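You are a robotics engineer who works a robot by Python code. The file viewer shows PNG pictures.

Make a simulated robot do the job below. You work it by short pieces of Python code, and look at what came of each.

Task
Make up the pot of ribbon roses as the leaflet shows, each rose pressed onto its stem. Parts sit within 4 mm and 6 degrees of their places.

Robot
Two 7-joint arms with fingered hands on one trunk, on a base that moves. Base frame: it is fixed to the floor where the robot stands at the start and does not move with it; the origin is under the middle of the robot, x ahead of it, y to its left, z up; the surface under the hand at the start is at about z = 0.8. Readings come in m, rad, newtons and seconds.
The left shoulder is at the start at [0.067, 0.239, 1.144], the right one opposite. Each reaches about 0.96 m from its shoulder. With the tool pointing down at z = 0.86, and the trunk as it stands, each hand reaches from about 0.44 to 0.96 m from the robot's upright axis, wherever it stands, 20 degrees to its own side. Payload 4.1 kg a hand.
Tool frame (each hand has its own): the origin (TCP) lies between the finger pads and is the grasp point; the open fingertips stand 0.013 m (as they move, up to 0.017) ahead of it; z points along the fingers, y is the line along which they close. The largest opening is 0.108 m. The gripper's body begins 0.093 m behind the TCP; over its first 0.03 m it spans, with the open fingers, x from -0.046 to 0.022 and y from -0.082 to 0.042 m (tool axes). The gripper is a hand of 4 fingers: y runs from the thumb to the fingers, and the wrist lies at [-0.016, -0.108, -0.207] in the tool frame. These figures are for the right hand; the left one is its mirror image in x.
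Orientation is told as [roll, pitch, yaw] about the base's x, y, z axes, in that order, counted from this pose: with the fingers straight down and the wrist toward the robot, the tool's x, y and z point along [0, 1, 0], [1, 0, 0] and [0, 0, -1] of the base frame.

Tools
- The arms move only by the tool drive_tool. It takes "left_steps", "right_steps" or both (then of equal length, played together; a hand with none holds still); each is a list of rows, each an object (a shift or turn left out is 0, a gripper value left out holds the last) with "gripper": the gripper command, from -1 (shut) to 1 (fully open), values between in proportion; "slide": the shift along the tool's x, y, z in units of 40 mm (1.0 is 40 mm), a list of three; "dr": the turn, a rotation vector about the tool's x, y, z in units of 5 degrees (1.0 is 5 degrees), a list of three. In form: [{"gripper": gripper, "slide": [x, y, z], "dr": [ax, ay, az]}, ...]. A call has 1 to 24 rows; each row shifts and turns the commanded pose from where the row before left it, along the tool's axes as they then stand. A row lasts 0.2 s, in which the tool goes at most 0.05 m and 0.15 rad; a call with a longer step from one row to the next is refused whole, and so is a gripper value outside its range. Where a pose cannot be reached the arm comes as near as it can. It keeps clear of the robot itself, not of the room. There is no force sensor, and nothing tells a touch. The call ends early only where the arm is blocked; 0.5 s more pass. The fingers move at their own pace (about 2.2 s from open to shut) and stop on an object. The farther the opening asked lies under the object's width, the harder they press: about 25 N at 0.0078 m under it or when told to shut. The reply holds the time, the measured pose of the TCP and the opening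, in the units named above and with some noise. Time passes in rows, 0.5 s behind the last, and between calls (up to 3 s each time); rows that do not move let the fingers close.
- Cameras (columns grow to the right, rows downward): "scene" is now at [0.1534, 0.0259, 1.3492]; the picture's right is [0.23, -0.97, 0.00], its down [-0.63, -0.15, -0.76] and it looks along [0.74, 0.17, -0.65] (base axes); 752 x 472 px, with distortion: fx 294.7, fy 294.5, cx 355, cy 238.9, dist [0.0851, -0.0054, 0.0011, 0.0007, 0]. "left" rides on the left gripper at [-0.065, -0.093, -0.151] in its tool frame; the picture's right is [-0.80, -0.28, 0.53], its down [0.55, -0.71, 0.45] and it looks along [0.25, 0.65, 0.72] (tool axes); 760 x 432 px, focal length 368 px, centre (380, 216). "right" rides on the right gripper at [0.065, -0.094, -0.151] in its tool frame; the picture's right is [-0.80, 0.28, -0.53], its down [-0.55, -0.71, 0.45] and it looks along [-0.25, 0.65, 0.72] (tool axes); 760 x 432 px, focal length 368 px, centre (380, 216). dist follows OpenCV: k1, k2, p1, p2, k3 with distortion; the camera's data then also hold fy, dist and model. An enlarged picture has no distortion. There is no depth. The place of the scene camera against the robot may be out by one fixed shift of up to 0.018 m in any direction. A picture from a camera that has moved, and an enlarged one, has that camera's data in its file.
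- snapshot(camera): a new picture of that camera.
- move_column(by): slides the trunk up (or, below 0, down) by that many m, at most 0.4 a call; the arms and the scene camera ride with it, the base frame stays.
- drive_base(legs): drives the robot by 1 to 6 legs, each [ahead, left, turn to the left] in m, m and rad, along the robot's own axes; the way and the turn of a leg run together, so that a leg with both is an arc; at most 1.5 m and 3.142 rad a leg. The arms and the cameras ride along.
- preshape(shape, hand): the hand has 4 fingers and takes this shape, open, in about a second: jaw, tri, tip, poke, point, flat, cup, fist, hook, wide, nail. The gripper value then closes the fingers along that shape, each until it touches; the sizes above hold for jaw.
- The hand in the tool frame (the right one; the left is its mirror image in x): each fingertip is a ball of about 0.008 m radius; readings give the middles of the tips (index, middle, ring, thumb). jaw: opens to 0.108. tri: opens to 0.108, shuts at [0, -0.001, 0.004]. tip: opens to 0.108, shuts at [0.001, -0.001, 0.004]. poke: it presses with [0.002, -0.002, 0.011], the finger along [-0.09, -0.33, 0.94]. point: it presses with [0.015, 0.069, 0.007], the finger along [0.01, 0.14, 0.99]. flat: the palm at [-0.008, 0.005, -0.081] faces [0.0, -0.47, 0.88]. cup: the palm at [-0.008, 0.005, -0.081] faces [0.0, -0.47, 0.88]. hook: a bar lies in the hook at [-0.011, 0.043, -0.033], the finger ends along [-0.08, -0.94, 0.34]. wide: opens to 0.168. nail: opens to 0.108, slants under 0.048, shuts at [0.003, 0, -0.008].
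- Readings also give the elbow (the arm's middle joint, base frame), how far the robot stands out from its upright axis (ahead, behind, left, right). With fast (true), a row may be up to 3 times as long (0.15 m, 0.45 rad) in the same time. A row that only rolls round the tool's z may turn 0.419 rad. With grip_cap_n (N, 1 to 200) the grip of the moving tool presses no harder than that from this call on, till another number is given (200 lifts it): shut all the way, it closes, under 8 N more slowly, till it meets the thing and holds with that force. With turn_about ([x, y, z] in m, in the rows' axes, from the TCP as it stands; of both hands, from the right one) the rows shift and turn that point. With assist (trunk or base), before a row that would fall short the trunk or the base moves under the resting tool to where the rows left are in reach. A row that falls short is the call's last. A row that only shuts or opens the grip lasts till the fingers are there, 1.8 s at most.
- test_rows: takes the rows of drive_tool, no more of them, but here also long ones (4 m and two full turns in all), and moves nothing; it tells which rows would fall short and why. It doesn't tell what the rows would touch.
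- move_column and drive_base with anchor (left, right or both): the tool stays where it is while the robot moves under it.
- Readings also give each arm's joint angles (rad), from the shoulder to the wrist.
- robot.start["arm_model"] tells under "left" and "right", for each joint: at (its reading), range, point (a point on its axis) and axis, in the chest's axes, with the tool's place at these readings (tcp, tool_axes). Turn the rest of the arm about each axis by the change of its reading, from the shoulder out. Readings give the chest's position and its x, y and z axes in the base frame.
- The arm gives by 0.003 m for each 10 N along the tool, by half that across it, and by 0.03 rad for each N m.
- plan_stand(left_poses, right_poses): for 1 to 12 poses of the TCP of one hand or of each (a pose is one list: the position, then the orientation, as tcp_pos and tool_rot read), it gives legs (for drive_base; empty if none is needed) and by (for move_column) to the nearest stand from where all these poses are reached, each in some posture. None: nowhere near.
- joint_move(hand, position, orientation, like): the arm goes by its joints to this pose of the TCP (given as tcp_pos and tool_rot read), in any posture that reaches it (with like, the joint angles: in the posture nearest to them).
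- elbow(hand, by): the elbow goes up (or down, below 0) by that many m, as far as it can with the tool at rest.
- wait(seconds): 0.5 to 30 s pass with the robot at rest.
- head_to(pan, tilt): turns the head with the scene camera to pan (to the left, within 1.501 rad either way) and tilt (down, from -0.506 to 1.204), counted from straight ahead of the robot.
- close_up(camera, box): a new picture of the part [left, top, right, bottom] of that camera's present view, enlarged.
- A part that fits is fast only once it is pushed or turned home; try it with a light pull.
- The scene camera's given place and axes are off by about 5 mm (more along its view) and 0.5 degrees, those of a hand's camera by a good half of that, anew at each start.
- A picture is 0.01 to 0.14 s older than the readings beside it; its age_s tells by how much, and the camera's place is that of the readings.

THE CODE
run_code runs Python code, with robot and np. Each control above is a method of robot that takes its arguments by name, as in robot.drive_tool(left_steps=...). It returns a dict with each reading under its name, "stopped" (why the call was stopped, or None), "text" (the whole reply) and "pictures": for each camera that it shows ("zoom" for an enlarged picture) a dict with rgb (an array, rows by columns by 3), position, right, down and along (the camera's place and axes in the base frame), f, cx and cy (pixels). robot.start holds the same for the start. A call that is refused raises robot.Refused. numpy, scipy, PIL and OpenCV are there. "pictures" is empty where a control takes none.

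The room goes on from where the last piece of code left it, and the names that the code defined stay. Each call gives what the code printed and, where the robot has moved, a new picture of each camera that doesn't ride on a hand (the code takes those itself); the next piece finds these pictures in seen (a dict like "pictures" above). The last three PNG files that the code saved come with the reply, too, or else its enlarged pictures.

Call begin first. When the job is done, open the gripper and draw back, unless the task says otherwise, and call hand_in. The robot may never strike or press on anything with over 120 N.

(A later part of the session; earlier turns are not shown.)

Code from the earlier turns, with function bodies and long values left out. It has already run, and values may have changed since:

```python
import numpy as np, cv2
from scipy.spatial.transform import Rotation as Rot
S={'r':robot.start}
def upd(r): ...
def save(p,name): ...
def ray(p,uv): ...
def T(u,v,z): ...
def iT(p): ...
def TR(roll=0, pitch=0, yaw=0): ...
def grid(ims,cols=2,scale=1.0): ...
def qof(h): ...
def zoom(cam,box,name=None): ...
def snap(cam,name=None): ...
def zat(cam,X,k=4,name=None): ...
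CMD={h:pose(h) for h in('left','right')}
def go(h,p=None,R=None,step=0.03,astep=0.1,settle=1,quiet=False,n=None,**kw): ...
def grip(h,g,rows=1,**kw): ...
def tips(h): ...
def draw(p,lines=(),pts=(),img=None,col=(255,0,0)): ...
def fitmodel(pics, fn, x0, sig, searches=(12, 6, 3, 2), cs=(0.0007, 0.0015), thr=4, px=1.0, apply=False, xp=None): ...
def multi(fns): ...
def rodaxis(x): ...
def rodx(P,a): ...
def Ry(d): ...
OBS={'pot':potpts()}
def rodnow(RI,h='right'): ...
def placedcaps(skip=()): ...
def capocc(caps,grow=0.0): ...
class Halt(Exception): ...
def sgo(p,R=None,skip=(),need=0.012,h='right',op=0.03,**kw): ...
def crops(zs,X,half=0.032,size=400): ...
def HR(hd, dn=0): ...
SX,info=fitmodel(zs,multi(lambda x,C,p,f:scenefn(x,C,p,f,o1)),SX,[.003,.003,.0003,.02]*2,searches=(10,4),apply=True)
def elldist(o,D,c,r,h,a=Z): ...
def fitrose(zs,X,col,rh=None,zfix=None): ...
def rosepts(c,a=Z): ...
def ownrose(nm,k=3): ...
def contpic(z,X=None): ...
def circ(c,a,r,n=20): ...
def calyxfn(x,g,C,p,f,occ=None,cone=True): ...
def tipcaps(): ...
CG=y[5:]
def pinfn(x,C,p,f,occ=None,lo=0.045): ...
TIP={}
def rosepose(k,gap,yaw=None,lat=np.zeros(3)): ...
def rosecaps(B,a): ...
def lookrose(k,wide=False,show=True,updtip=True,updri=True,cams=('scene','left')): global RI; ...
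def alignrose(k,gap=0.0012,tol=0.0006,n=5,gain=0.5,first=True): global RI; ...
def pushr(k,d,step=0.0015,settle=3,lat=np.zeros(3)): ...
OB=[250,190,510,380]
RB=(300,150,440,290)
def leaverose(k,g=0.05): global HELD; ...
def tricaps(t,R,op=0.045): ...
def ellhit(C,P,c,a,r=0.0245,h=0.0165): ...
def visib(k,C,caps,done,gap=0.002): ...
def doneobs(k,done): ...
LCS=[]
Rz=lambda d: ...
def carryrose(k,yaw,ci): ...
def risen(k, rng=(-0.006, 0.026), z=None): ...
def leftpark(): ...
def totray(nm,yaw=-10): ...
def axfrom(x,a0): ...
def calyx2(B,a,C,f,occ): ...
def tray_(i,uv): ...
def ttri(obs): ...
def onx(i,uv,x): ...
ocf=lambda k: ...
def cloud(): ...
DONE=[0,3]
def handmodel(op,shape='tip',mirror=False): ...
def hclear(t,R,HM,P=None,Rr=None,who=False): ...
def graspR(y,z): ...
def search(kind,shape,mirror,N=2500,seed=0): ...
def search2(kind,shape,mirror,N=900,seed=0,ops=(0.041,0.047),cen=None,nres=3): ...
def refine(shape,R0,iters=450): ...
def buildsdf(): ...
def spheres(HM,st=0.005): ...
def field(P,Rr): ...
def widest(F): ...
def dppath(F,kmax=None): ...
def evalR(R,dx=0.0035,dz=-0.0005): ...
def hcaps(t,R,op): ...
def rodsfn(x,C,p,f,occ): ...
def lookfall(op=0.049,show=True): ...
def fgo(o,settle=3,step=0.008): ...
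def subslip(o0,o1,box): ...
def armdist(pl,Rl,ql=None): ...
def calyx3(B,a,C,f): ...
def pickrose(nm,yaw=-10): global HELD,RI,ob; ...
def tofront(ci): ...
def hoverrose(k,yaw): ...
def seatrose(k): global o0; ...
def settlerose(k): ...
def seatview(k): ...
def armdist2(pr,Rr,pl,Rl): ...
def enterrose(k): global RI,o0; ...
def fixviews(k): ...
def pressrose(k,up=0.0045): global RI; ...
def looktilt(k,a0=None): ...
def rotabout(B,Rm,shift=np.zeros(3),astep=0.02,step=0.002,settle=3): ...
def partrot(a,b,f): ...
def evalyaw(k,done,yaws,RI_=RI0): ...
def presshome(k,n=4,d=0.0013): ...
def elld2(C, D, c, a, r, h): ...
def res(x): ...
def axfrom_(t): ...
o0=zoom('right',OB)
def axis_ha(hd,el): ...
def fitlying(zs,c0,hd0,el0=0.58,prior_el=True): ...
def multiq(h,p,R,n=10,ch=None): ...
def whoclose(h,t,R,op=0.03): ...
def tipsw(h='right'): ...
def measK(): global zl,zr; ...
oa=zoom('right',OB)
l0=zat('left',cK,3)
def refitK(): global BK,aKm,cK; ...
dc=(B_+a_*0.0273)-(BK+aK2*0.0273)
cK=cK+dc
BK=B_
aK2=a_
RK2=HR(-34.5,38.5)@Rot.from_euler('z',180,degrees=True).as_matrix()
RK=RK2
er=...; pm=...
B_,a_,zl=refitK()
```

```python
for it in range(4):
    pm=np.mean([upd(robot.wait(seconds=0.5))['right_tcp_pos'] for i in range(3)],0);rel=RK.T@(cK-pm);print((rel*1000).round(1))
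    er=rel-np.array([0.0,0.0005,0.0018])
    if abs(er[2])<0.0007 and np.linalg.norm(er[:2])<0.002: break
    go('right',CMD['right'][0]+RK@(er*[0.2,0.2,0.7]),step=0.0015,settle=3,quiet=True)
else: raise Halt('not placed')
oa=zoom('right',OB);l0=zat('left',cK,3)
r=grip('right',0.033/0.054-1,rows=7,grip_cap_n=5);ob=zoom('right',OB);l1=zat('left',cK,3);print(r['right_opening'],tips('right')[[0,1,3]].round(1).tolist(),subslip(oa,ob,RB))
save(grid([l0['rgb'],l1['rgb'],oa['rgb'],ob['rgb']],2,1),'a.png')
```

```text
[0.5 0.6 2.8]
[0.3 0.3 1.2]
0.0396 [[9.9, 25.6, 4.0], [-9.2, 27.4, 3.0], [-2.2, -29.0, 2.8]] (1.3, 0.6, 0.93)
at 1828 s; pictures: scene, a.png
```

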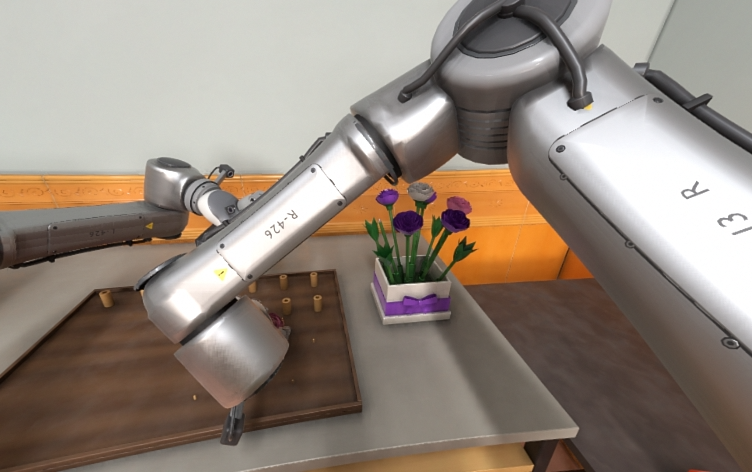

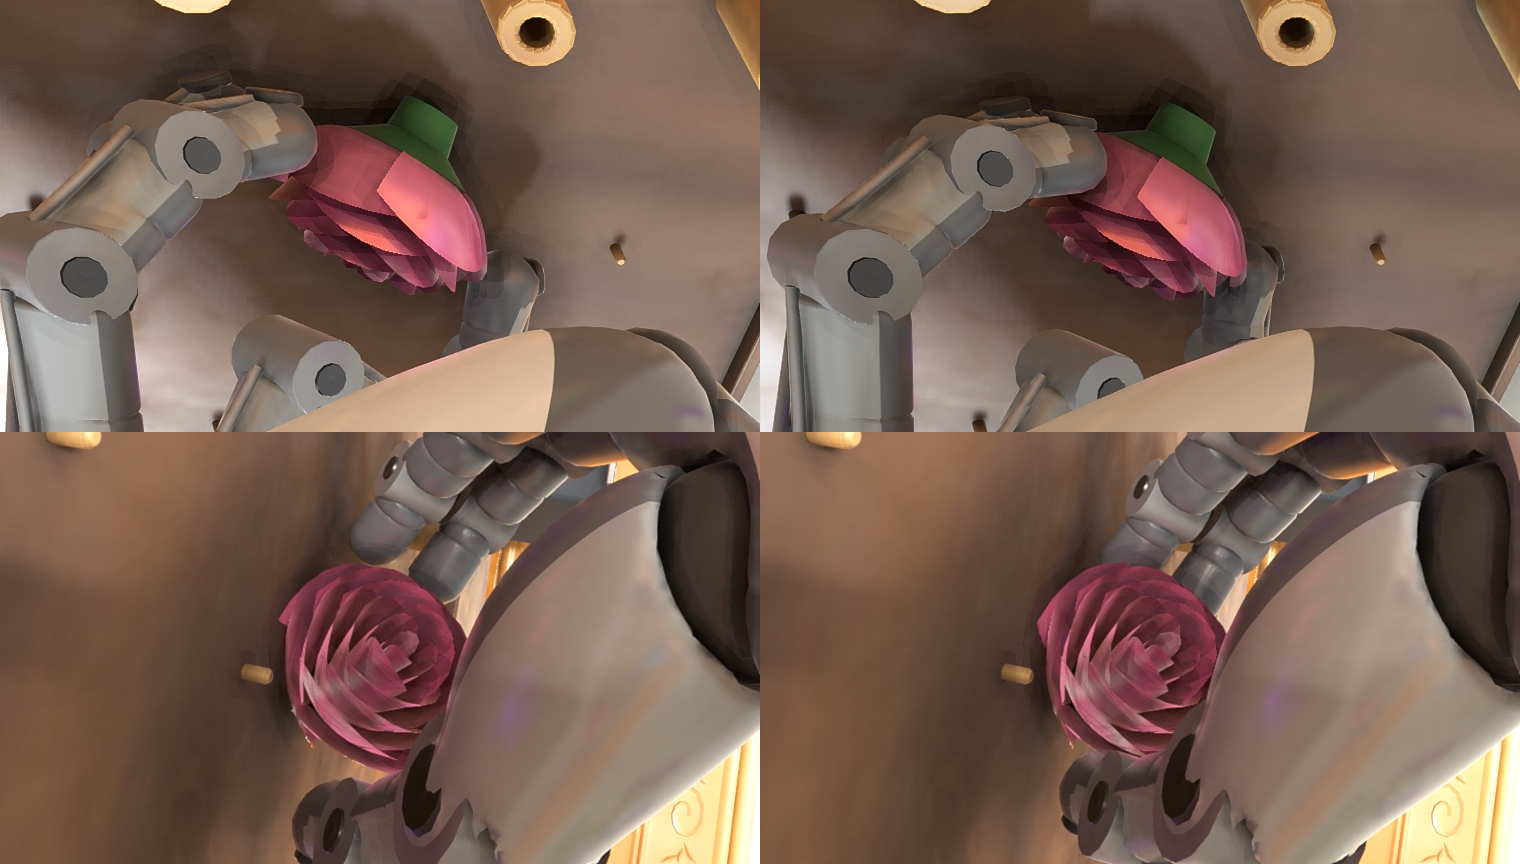

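```python
go('right',CMD['right'][0]+[0,0,0.005],step=0.002,settle=2,quiet=True);o_=zoom('right',OB);print(subslip(ob,o_,RB));upd(robot.wait(seconds=5));oc_=zoom('right',OB);sl=subslip(o_,oc_,RB);print('creep',sl,S['r']['right_opening'])
if np.hypot(*sl[:2])>1.0: raise Halt('creep')
go('right',CMD['right'][0]+[0,0,0.02],step=0.006,settle=2,quiet=True);ob=zoom('right',OB);print(subslip(oc_,ob,RB),S['r']['right_opening'])
del OBS['K1'];HELD=[(np.array([0,0,0.0]),np.array([0,0,0.01]),0.025)];RI=(np.array([0,0,0.030]),np.array([0,0,-1.]))
save(grid([zat('left',cK+[0,0,0.025],3)['rgb'],ob['rgb']],2,1),'a.png')
```

```text
(-1.1, 0.0, 0.92)
creep (-0.3, 1.1, 0.96) 0.0384
Traceback (most recent call last):
  File "code324", line 3, in <module>
    if np.hypot(*sl[:2])>1.0: raise Halt('creep')
                              ^^^^^^^^^^^^^^^^^^^
Halt: creep
at 1835 s; pictures: scene, 3701_zoom.png, 3703_zoom.png
```

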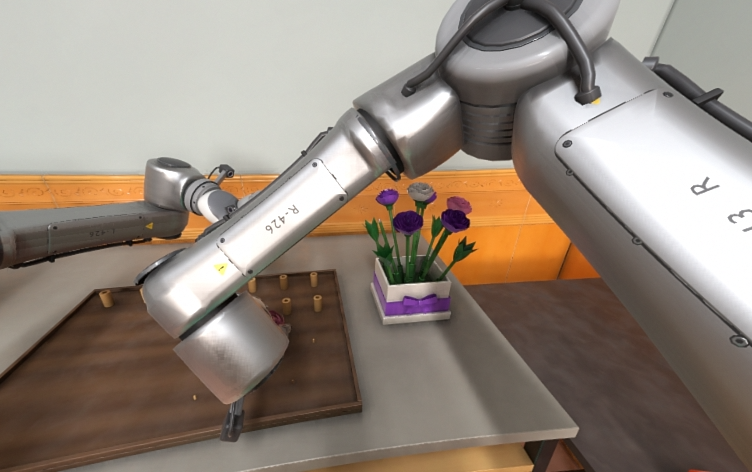

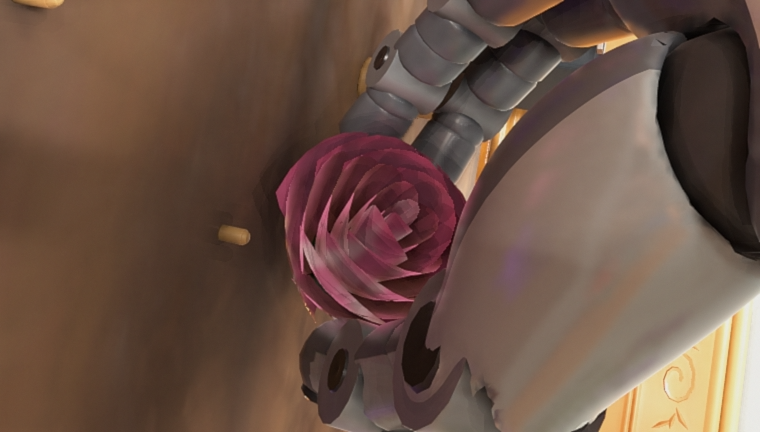

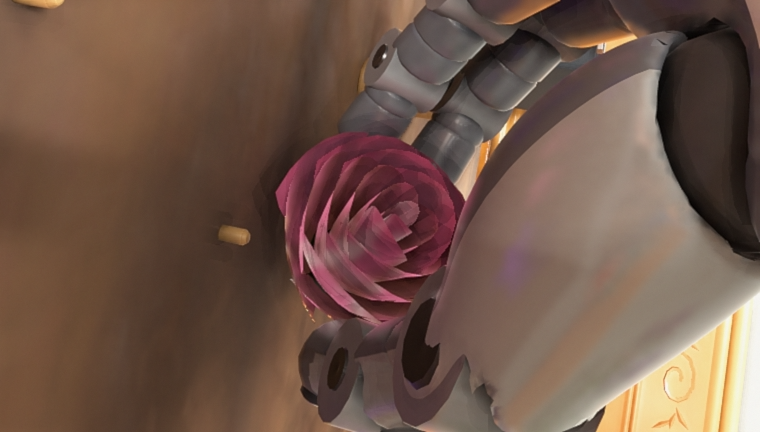

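```python
for i in range(4):
    upd(robot.wait(seconds=4));print(subslip(o_,zoom('right',OB),RB),S['r']['right_opening'])
save(grid([l1['rgb'],zat('left',cK+[0,0,0.005],3)['rgb']],2,1),'a.png')
```

```text
(0.5, 1.0, 0.9) 0.0387
(0.1, -0.4, 0.96) 0.0386
(0.1, 1.5, 0.9) 0.0379
(0.3, 1.3, 0.9) 0.0374
at 1851 s; pictures: scene, a.png
```

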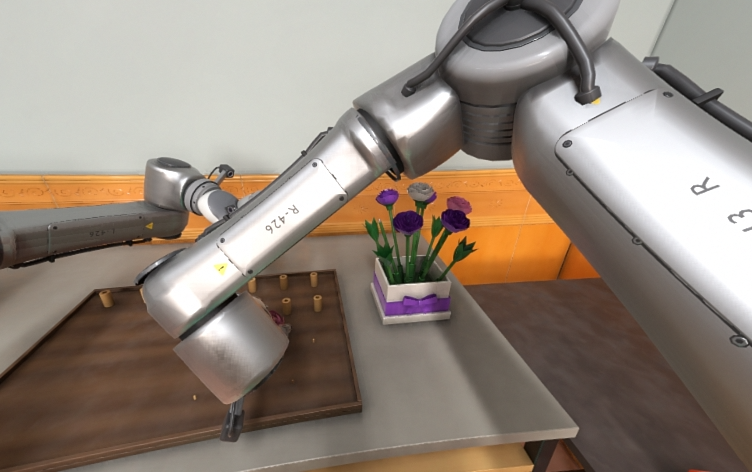

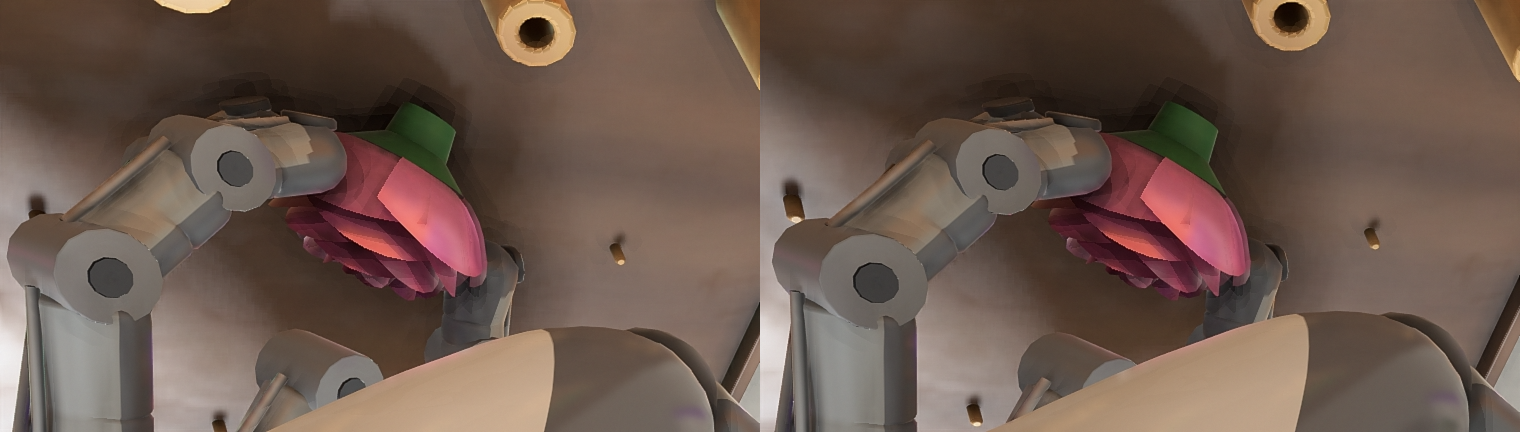

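```python
p0=CMD['left'][0];w=T(0.58,0.15,1.12);print([round(armdist(p0+(w-p0)*s,CMD['left'][1])*1000) for s in np.linspace(0,1,6)])
leftpark()
go('right',CMD['right'][0]+[0,0,0.03],step=0.006,settle=1,quiet=True);print(subslip(o_,zoom('right',OB),RB),S['r']['right_opening'])
del OBS['K1'];HELD=[(np.array([0,0,0.0]),np.array([0,0,0.01]),0.025)];RI=(np.array([0,0,0.030]),np.array([0,0,-1.]))
sgo(T(0.53,-0.03,0.89),TR(0,0,20),op=0.045,step=0.01,astep=0.06,settle=3,need=0.01)
ob=zoom('right',OB);print(subslip(o_,ob,RB),S['r']['right_opening'],qof('right'))
save(grid([o_['rgb'],ob['rgb']],2,1),'a.png')
```

```text
[64, 66, 80, 102, 131, 166]
(1.3, -0.2, 0.74) 0.039
(1.5, -1.2, 0.66) 0.0384 [ 2.03   0.731 -1.576  1.862 -1.724  1.086 -1.819]
at 1862 s; pictures: scene, a.png
```

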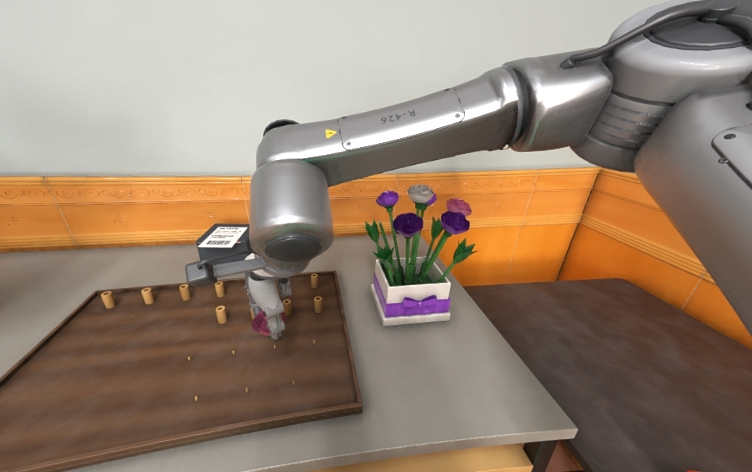

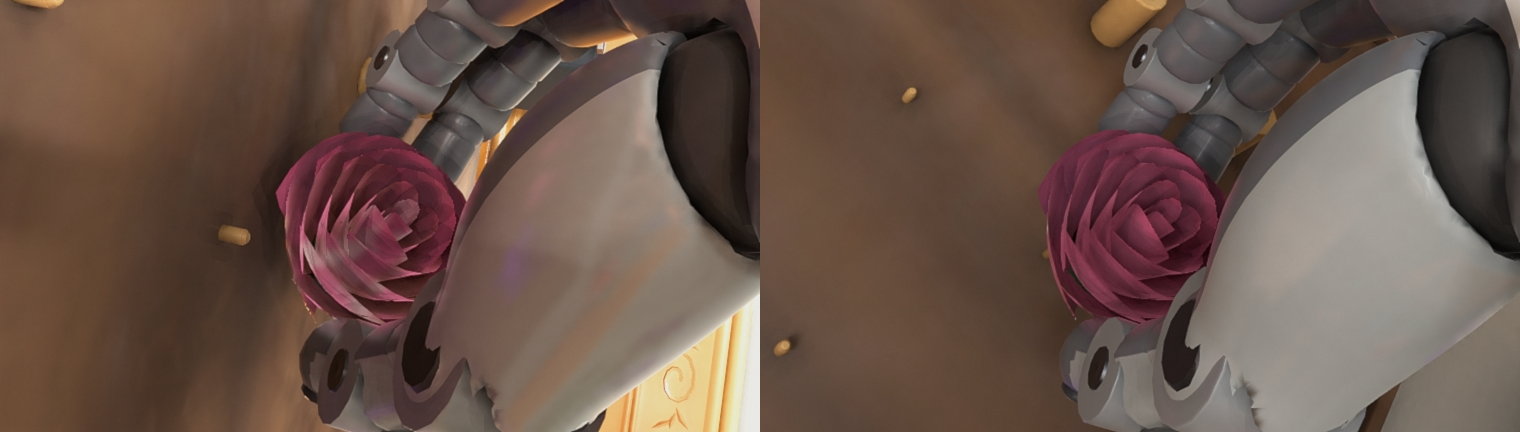

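```python
sl=tofront(1)
p,R=rosepose(1,0.012,20);a=TIP[1][1]
print([armdist2(q,R,LCS[1][1],LCS[1][2]) for q in(p,p+a*0.06,np.r_[(p+a*0.06)[:2],1.112])])
```

```text
arms 217
slip (1.1, -1.7, 0.82) 0.0376
[135, 144, 151]
at 1872 s; pictures: scene, 3736_zoom.png
```

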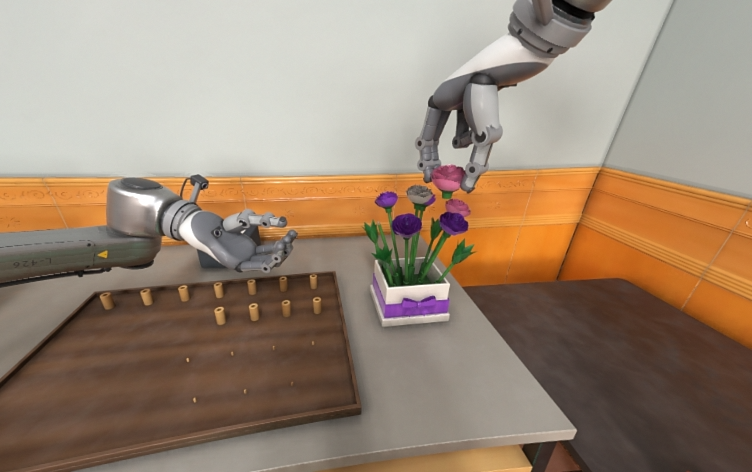

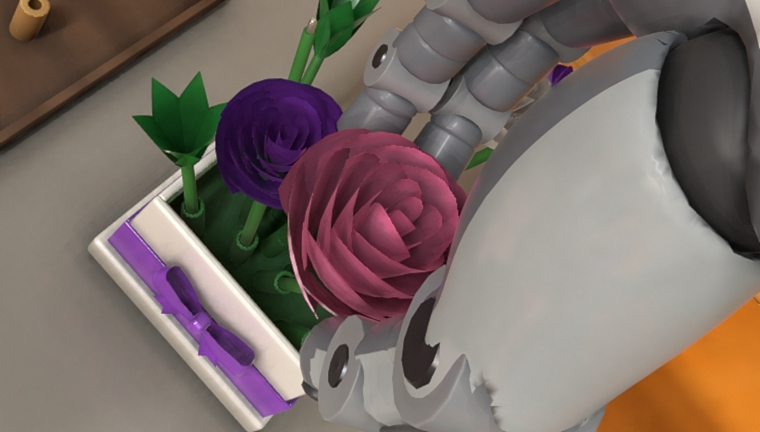

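```python
print(hoverrose(1,20),RI)
def heldaxis(k):
    Sx,at=TIP[k];B0,a0_=rodnow(RI);zs=[zat('scene',B0,6),zat('left',B0,6)]
    o2=capocc(placedcaps(['S%d'%k])+tipcaps(),0.0007)
    for z in zs: z['cs']=(0.001,0.002)
    x1,info1=fitmodel(zs,multi(lambda x,C,p,f:calyxfn(x,CG,C,p,f,o2)),rodx(B0,a0_),[.002,.002,.002,.15,.15],searches=(24,14,7,3));B,a=rodaxis(x1)
    print('tilt',np.degrees(iT(a-at)).round(1),'in hand',(CMD['right'][1].T@a).round(3),[(i[1],i[2]) for i in info1]);save(crops(zs,B+a*0.004,half=0.026,size=480),'b.png');return B,a
B,a=heldaxis(1)
```

```text
[ 2.079  0.953 -1.546  1.438 -1.508  1.389 -2.67 ] (2.9, -3.0, 0.88)
gap 13.59 lat [-1.36 -1.42  0.49] |2.02| rose tilt [ 0.3 -0.2  0.1] tipmove [-0.8  0.  -0.1] [(71, 71), (74, 65)] RI [-0.5 -2.6 28.5]
(np.float64(0.013593214455086551), array([-0.001 , -0.0017,  0.0005])) (array([-0.0005, -0.0026,  0.0285]), array([ 0.,  0., -1.]))
tilt [ 1.   2.3 -0.9] in hand [ 0.04   0.026 -0.999] [(25, 26), (26, 26)]
at 1877 s; pictures: scene, a.png, b.png
```

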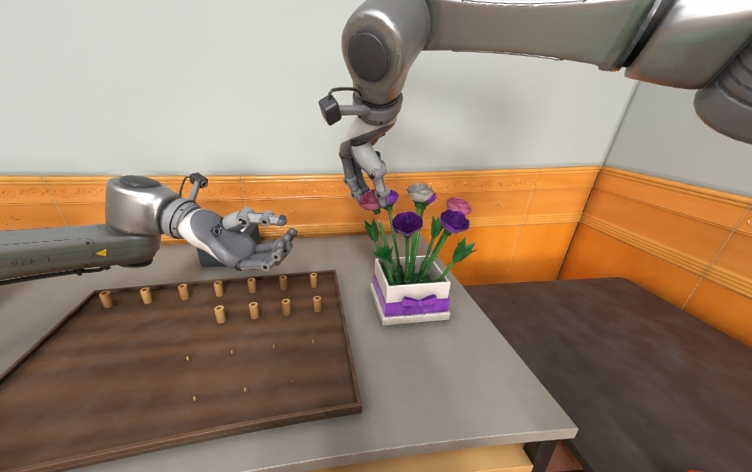

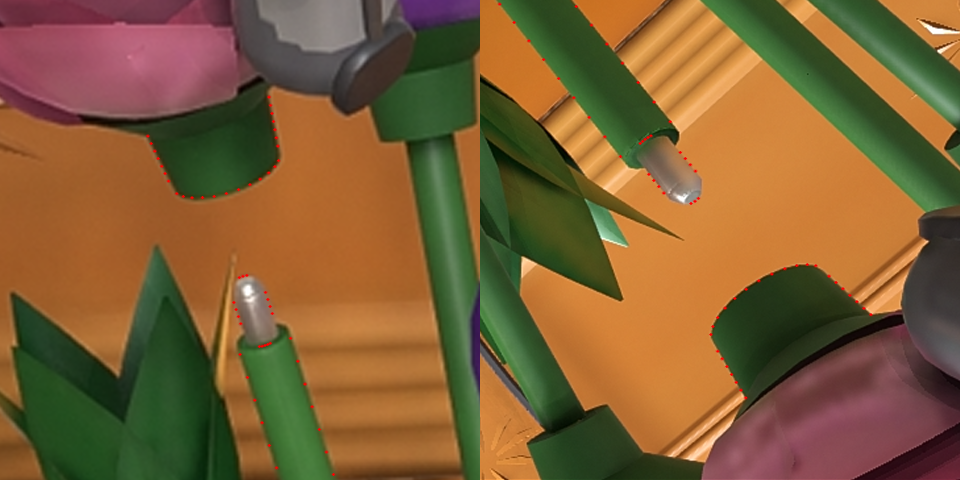

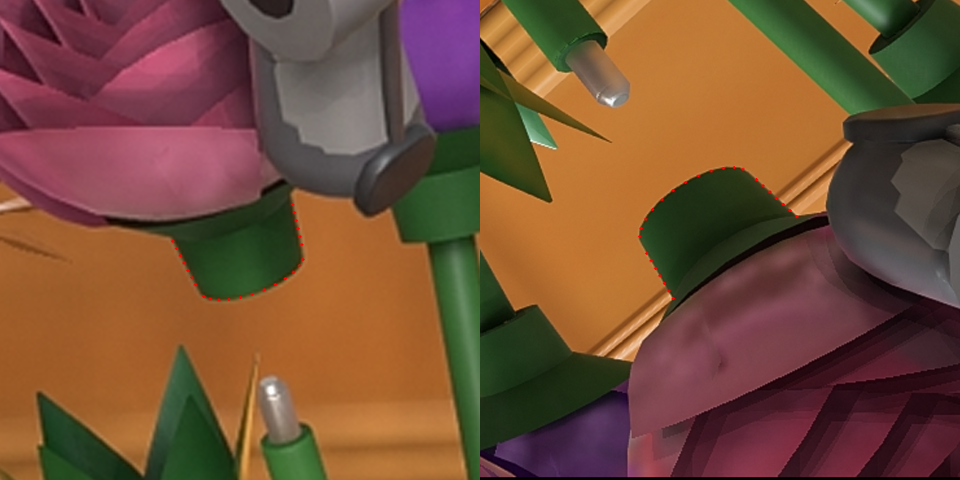

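```python
v=np.array([0.03,0.02,-1]);RI=(RI[0],v/np.linalg.norm(v))
g=enterrose(1);print(S['r']['right_opening'],subslip(ob,zoom('right',OB),RB))
```

```text
gap 3.63 lat [-0.04 -0.12  0.04] |0.13| rose tilt [ 0. -0.  0.] tipmove [-0.5  0.2  0.1] [(71, 71), (74, 68)] RI [-0.2 -3.1 28.7]
gap 1.65 lat [ 0.1   0.34 -0.12] |0.37| rose tilt [ 0. -0.  0.] tipmove [-0.   0.1 -0. ] [(68, 68), (71, 67)] RI [ 0.2 -2.9 28.3]
gap -2.91 lat [ 0.1   0.28 -0.1 ] |0.31| rose tilt [-0.  -0.1  0. ] tipmove [ 0.1  0.5 -0. ] [(60, 53), (63, 61)] RI [ 0.7 -2.6 28. ]
   dv -1.2 (-0.1, 0.0, 0.99)
gap -3.75 lat [ 0.19  0.31 -0.11] |0.37| rose tilt [ 0.  -0.1  0. ] tipmove [-0.1  0.2 -0.4] [(59, 51), (63, 53)] RI [ 0.6 -2.7 27. ]
   dv -0.5 (-0.0, 0.0, 1.0)
Traceback (most recent call last):
  File "code329", line 3, in <module>
    g=enterrose(1);print(S['r']['right_opening'],subslip(ob,zoom('right',OB),RB))
  File "code270", line 15, in enterrose
    if g>-0.0038: raise Halt('not deep enough')
                  ^^^^^^^^^^^^^^^^^^^^^^^^^^^^^
Halt: not deep enough
at 1884 s; pictures: scene, a.png
```

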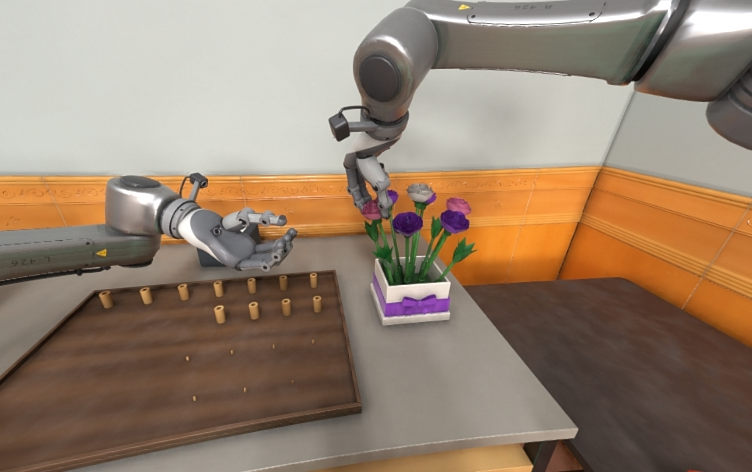

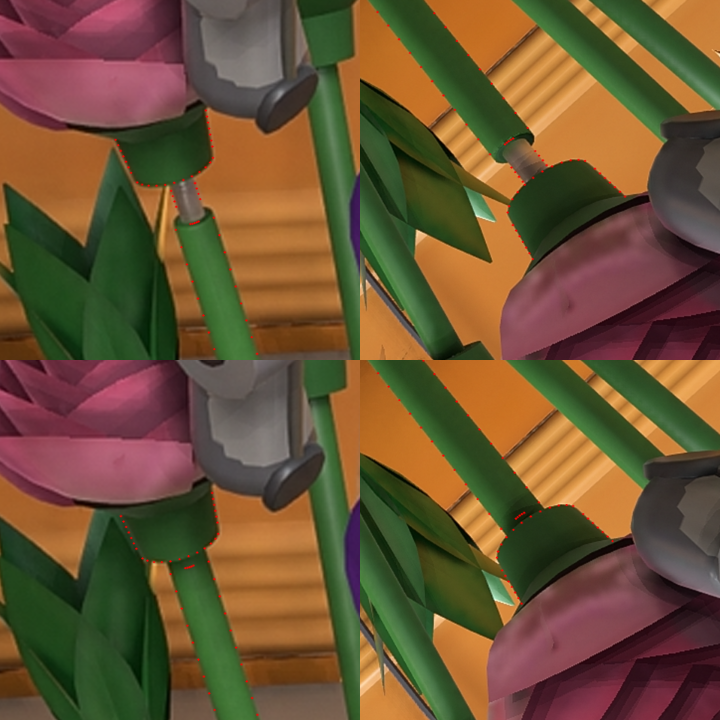

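```python
dv=pushr(1,0.002,settle=2);g,lat=lookrose(1,updtip=False,updri=False);print(dv,subslip(o0,zoom('right',OB),RB),S['r']['right_opening'])
presshome(1)
```

```text
gap -6.02 lat [ 0.21  0.35 -0.12] |0.42| rose tilt [-0.  -0.1  0. ] tipmove [-0.1  0.4  0. ] [(52, 43), (56, 51)] RI [ 0.8 -2.6 26.9]
-0.3 (0.5, -1.0, 0.97) 0.0384
  push dv -0.1 (1.0, -0.5, 0.97) 0.0372
  push dv 0.8 (8.1, -5.8, 0.92) 0.034
  pull dv -0.9 (8.9, -5.8, 0.92) 0.0352
at 1888 s; pictures: scene, b.png, a.png
```

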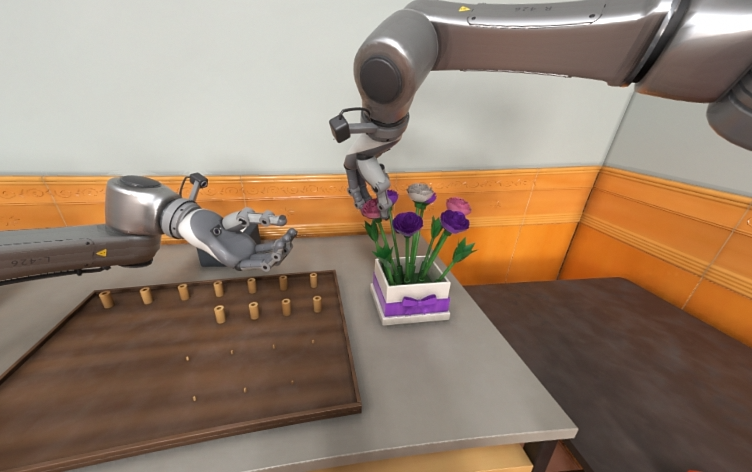

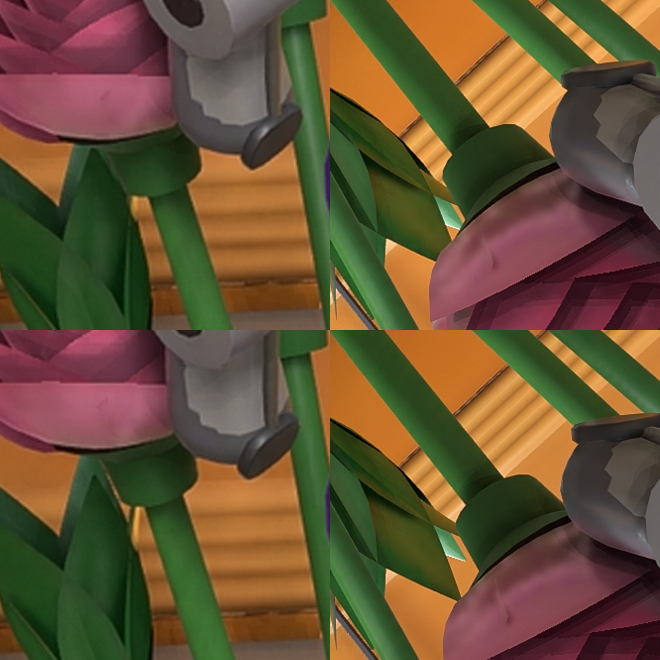

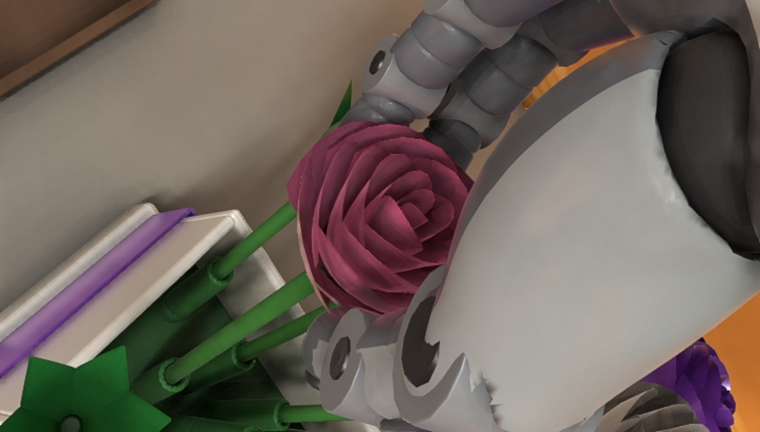

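```python
cr=[fixviews(1)]
dv=pushr(1,-0.0028,settle=2);sl=subslip(o0,zoom('right',OB),RB);print('  pull dv',dv,sl,S['r']['right_opening']);cr.append(fixviews(1))
save(np.vstack(cr),'b.png');S2,a2,B,a=looktilt(1)
```

```text
pull dv -1.0 (7.8, -5.1, 0.91) 0.0337
stem moved [-0.3  0.5 -0. ] foot [-0.1  1.8  6.8] tilt [ 0.8  1.9 -0.7] [(29, 29), (36, 32), (21, 17), (24, 22)]
at 1890 s; pictures: scene, b.png, a.png
```

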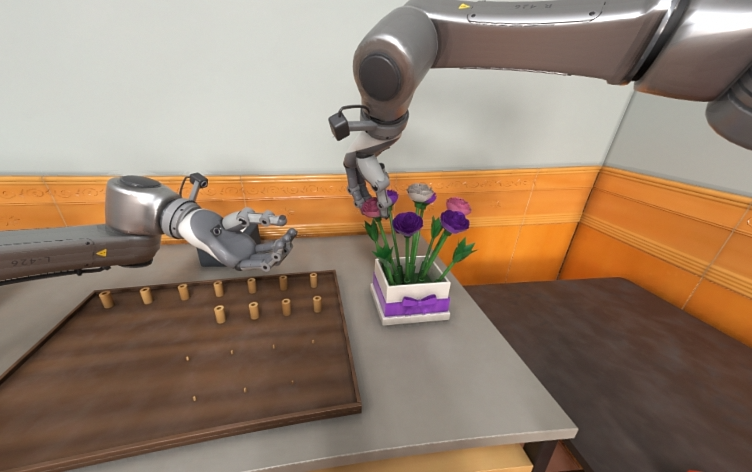

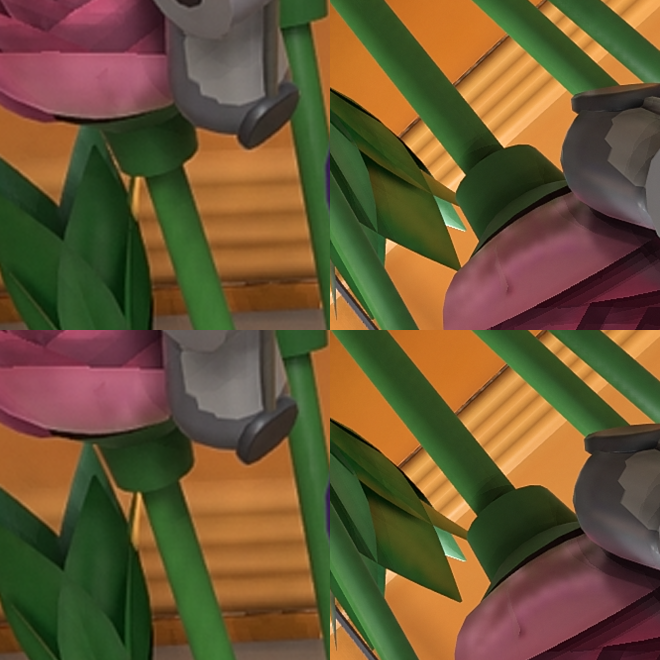

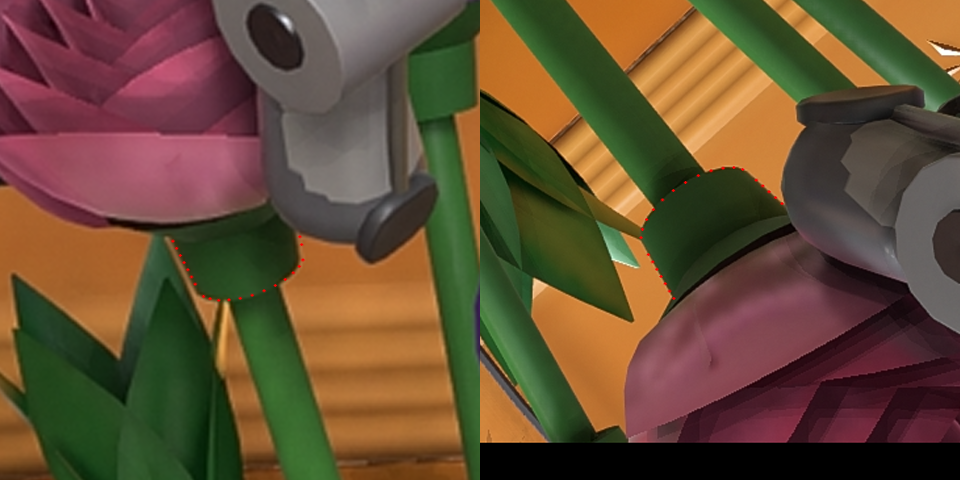

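```python
pushr(1,0.0062,step=0.002,settle=1)
grip('right',0.041/0.054-1,rows=2);grip('right',0.05,rows=3);c2=fixviews(1)
pushr(1,-0.012,step=0.004,settle=1)
leaverose(1);DONE.append(1)
save(seatview(1),'a.png');save(zat('scene',TIP[0][0]-[0,0,0.05],2.5)['rgb'],'b.png')
```

```text
open 0.0554
1 foot 118.1 mm above the mouth, lean 2.3 [(48, 40), (58, 47)]
at 1898 s; pictures: scene, a.png, b.png
```

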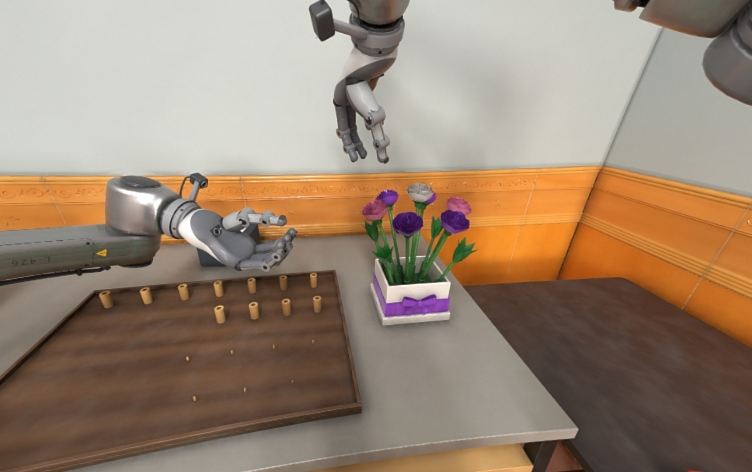

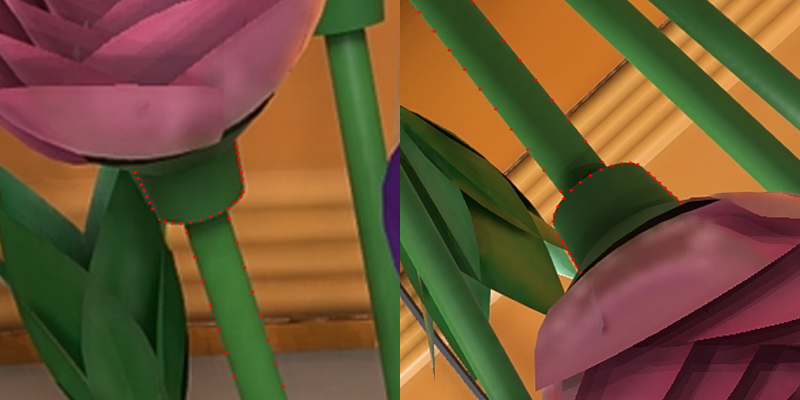

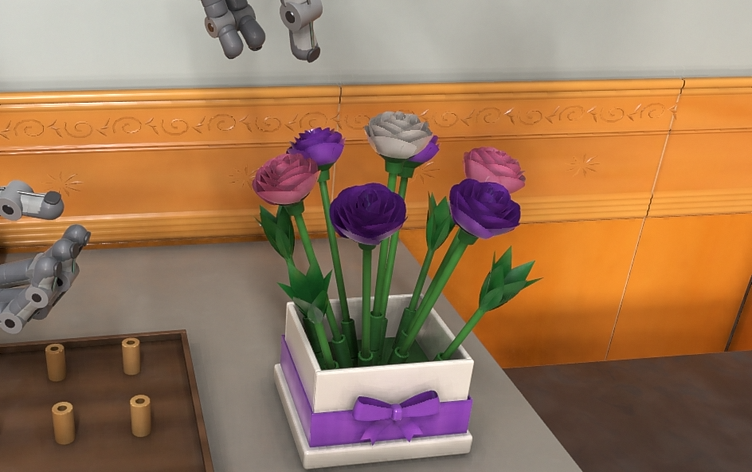

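```python
sgo(np.r_[CMD['right'][0][:2],1.13],op=0.06,settle=0,quiet=True)
sgo(T(0.52,-0.30,1.14),TR(0,0,0),op=0.06,settle=2,quiet=True)
ims=[seatview(k) for k in range(7)]
save(grid([cv2.resize(i,None,fx=0.6,fy=0.6) for i in ims],3,1),'a.png')
print(iT(OBS['leaflet']).min(0),iT(OBS['leaflet']).max(0))
```

```text
0 foot 118.4 mm above the mouth, lean 1.8 [(35, 27), (44, 31)]
1 foot 117.9 mm above the mouth, lean 2.2 [(48, 40), (58, 46)]
2 foot 117.9 mm above the mouth, lean 2.5 [(62, 52), (40, 24)]
3 foot 117.7 mm above the mouth, lean 2.6 [(48, 42), (0, 0)]
4 foot 118.1 mm above the mouth, lean 2.4 [(9, 9), (71, 59)]
5 foot 117.7 mm above the mouth, lean 1.8 [(58, 36), (54, 35)]
6 foot 118.4 mm above the mouth, lean 2.2 [(58, 39), (77, 57)]
[0.494 0.453 0.8  ] [0.637 0.9   1.075]
at 1901 s; pictures: scene, a.png
```

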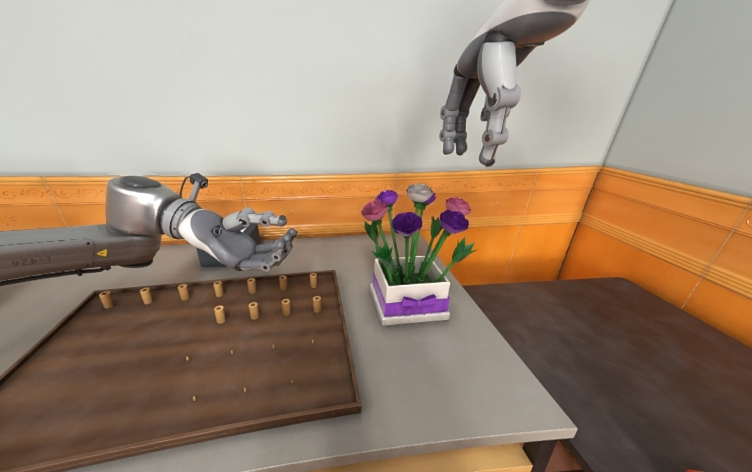

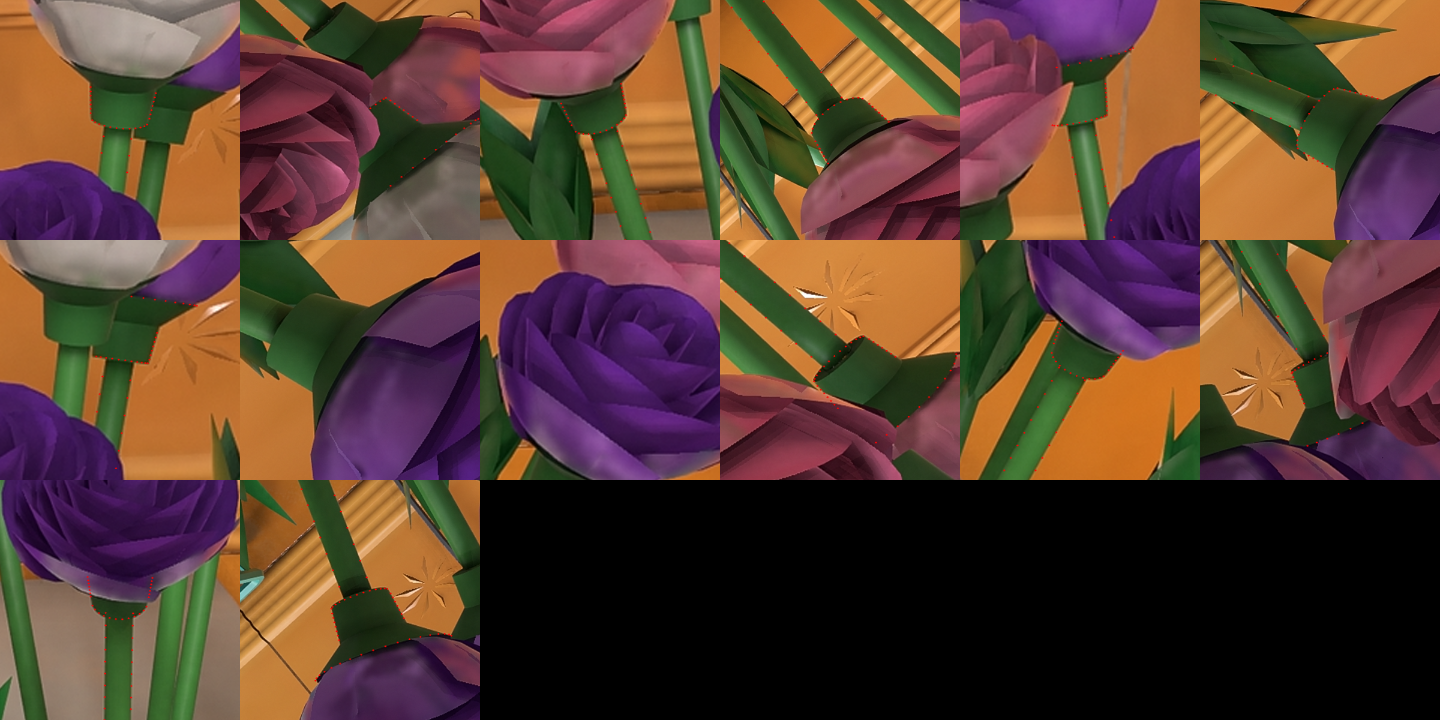

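```python
leftpark()
upd(robot.head_to(pan=0.9,tilt=0.35))
z=snap('scene');save(z['rgb'],'a.png')
```

```text
at 1907 s; pictures: scene, a.png
```

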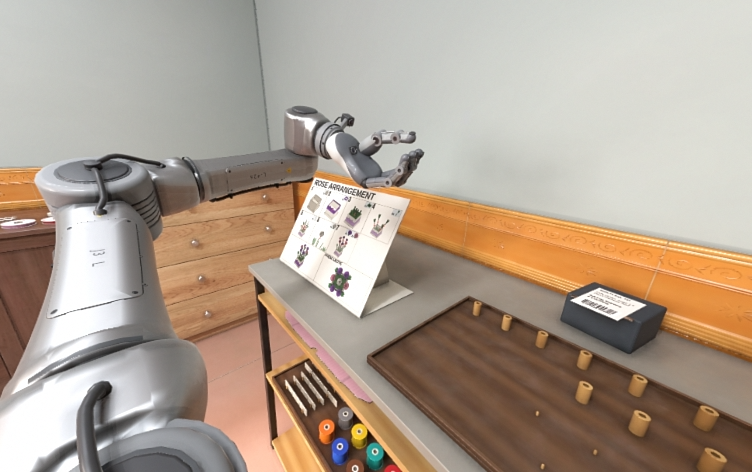

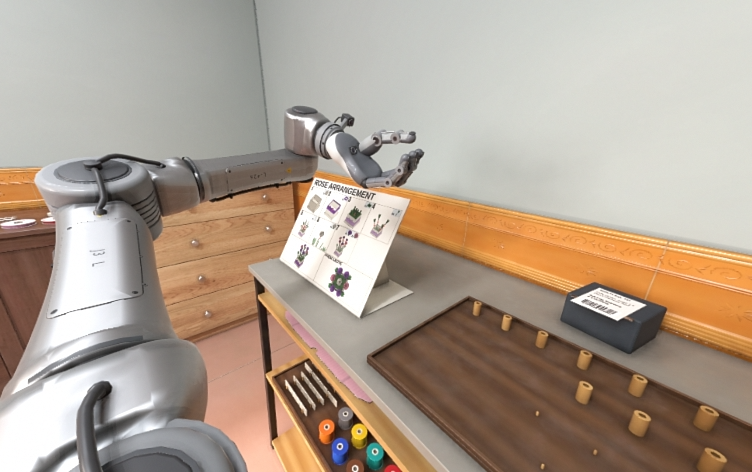

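```python
def rect(box,corners,W=1500,H=1000):
    z=zoom('scene',box);s=snap('scene')
    D=[ray(s,c) for c in corners];return z,D
zu=zoom('scene',[280,165,420,250]);zd=zoom('scene',[270,230,410,322])
save(np.vstack([cv2.resize(zu['rgb'],None,fx=1.7,fy=1.7,interpolation=cv2.INTER_CUBIC)[:,:1200],cv2.resize(zd['rgb'],None,fx=1.7,fy=1.7,interpolation=cv2.INTER_CUBIC)[:,:1200]]),'a.png')
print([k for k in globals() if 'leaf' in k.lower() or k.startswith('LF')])
import glob,os
print(sorted(glob.glob('*.png'))[-20:],len(glob.glob('*.png')))
```

```text
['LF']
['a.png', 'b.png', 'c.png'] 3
at 1907 s; pictures: a.png
```

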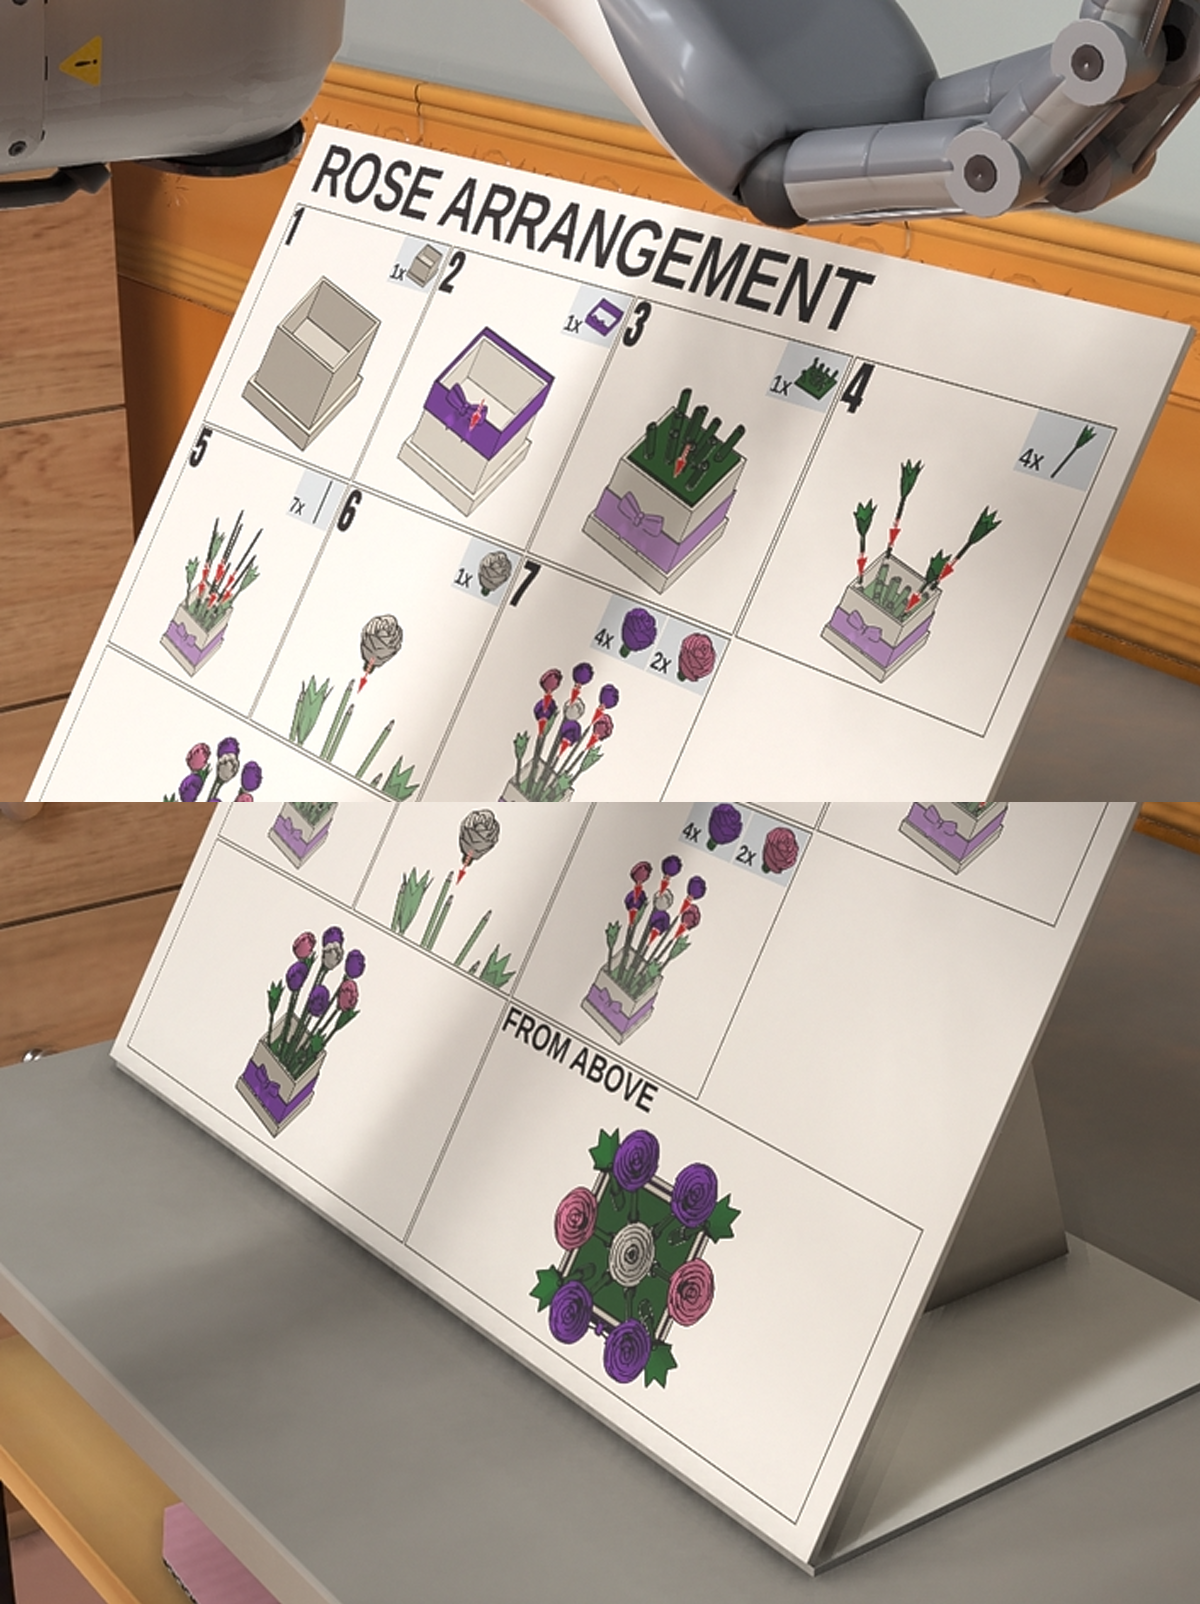

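```python
z3=zoom('scene',[340,198,372,228]);z8=zoom('scene',[290,240,322,272])
upd(robot.head_to(pan=-0.15,tilt=0.45))
zp=zat('scene',T(0.62,-0.29,0.85),5)
save(np.vstack([np.hstack([cv2.resize(z3['rgb'],(752,472)),cv2.resize(z8['rgb'],(752,472))]),np.hstack([zp['rgb'],zat('scene',T(0.64,-0.29,0.93),3.5)['rgb']])]),'a.png')
print(SX)
```

```text
[ 0.6462 -0.2915  0.8408  0.0015  0.6473 -0.2916  0.8006  0.0031]
at 1909 s; pictures: scene, a.png
```

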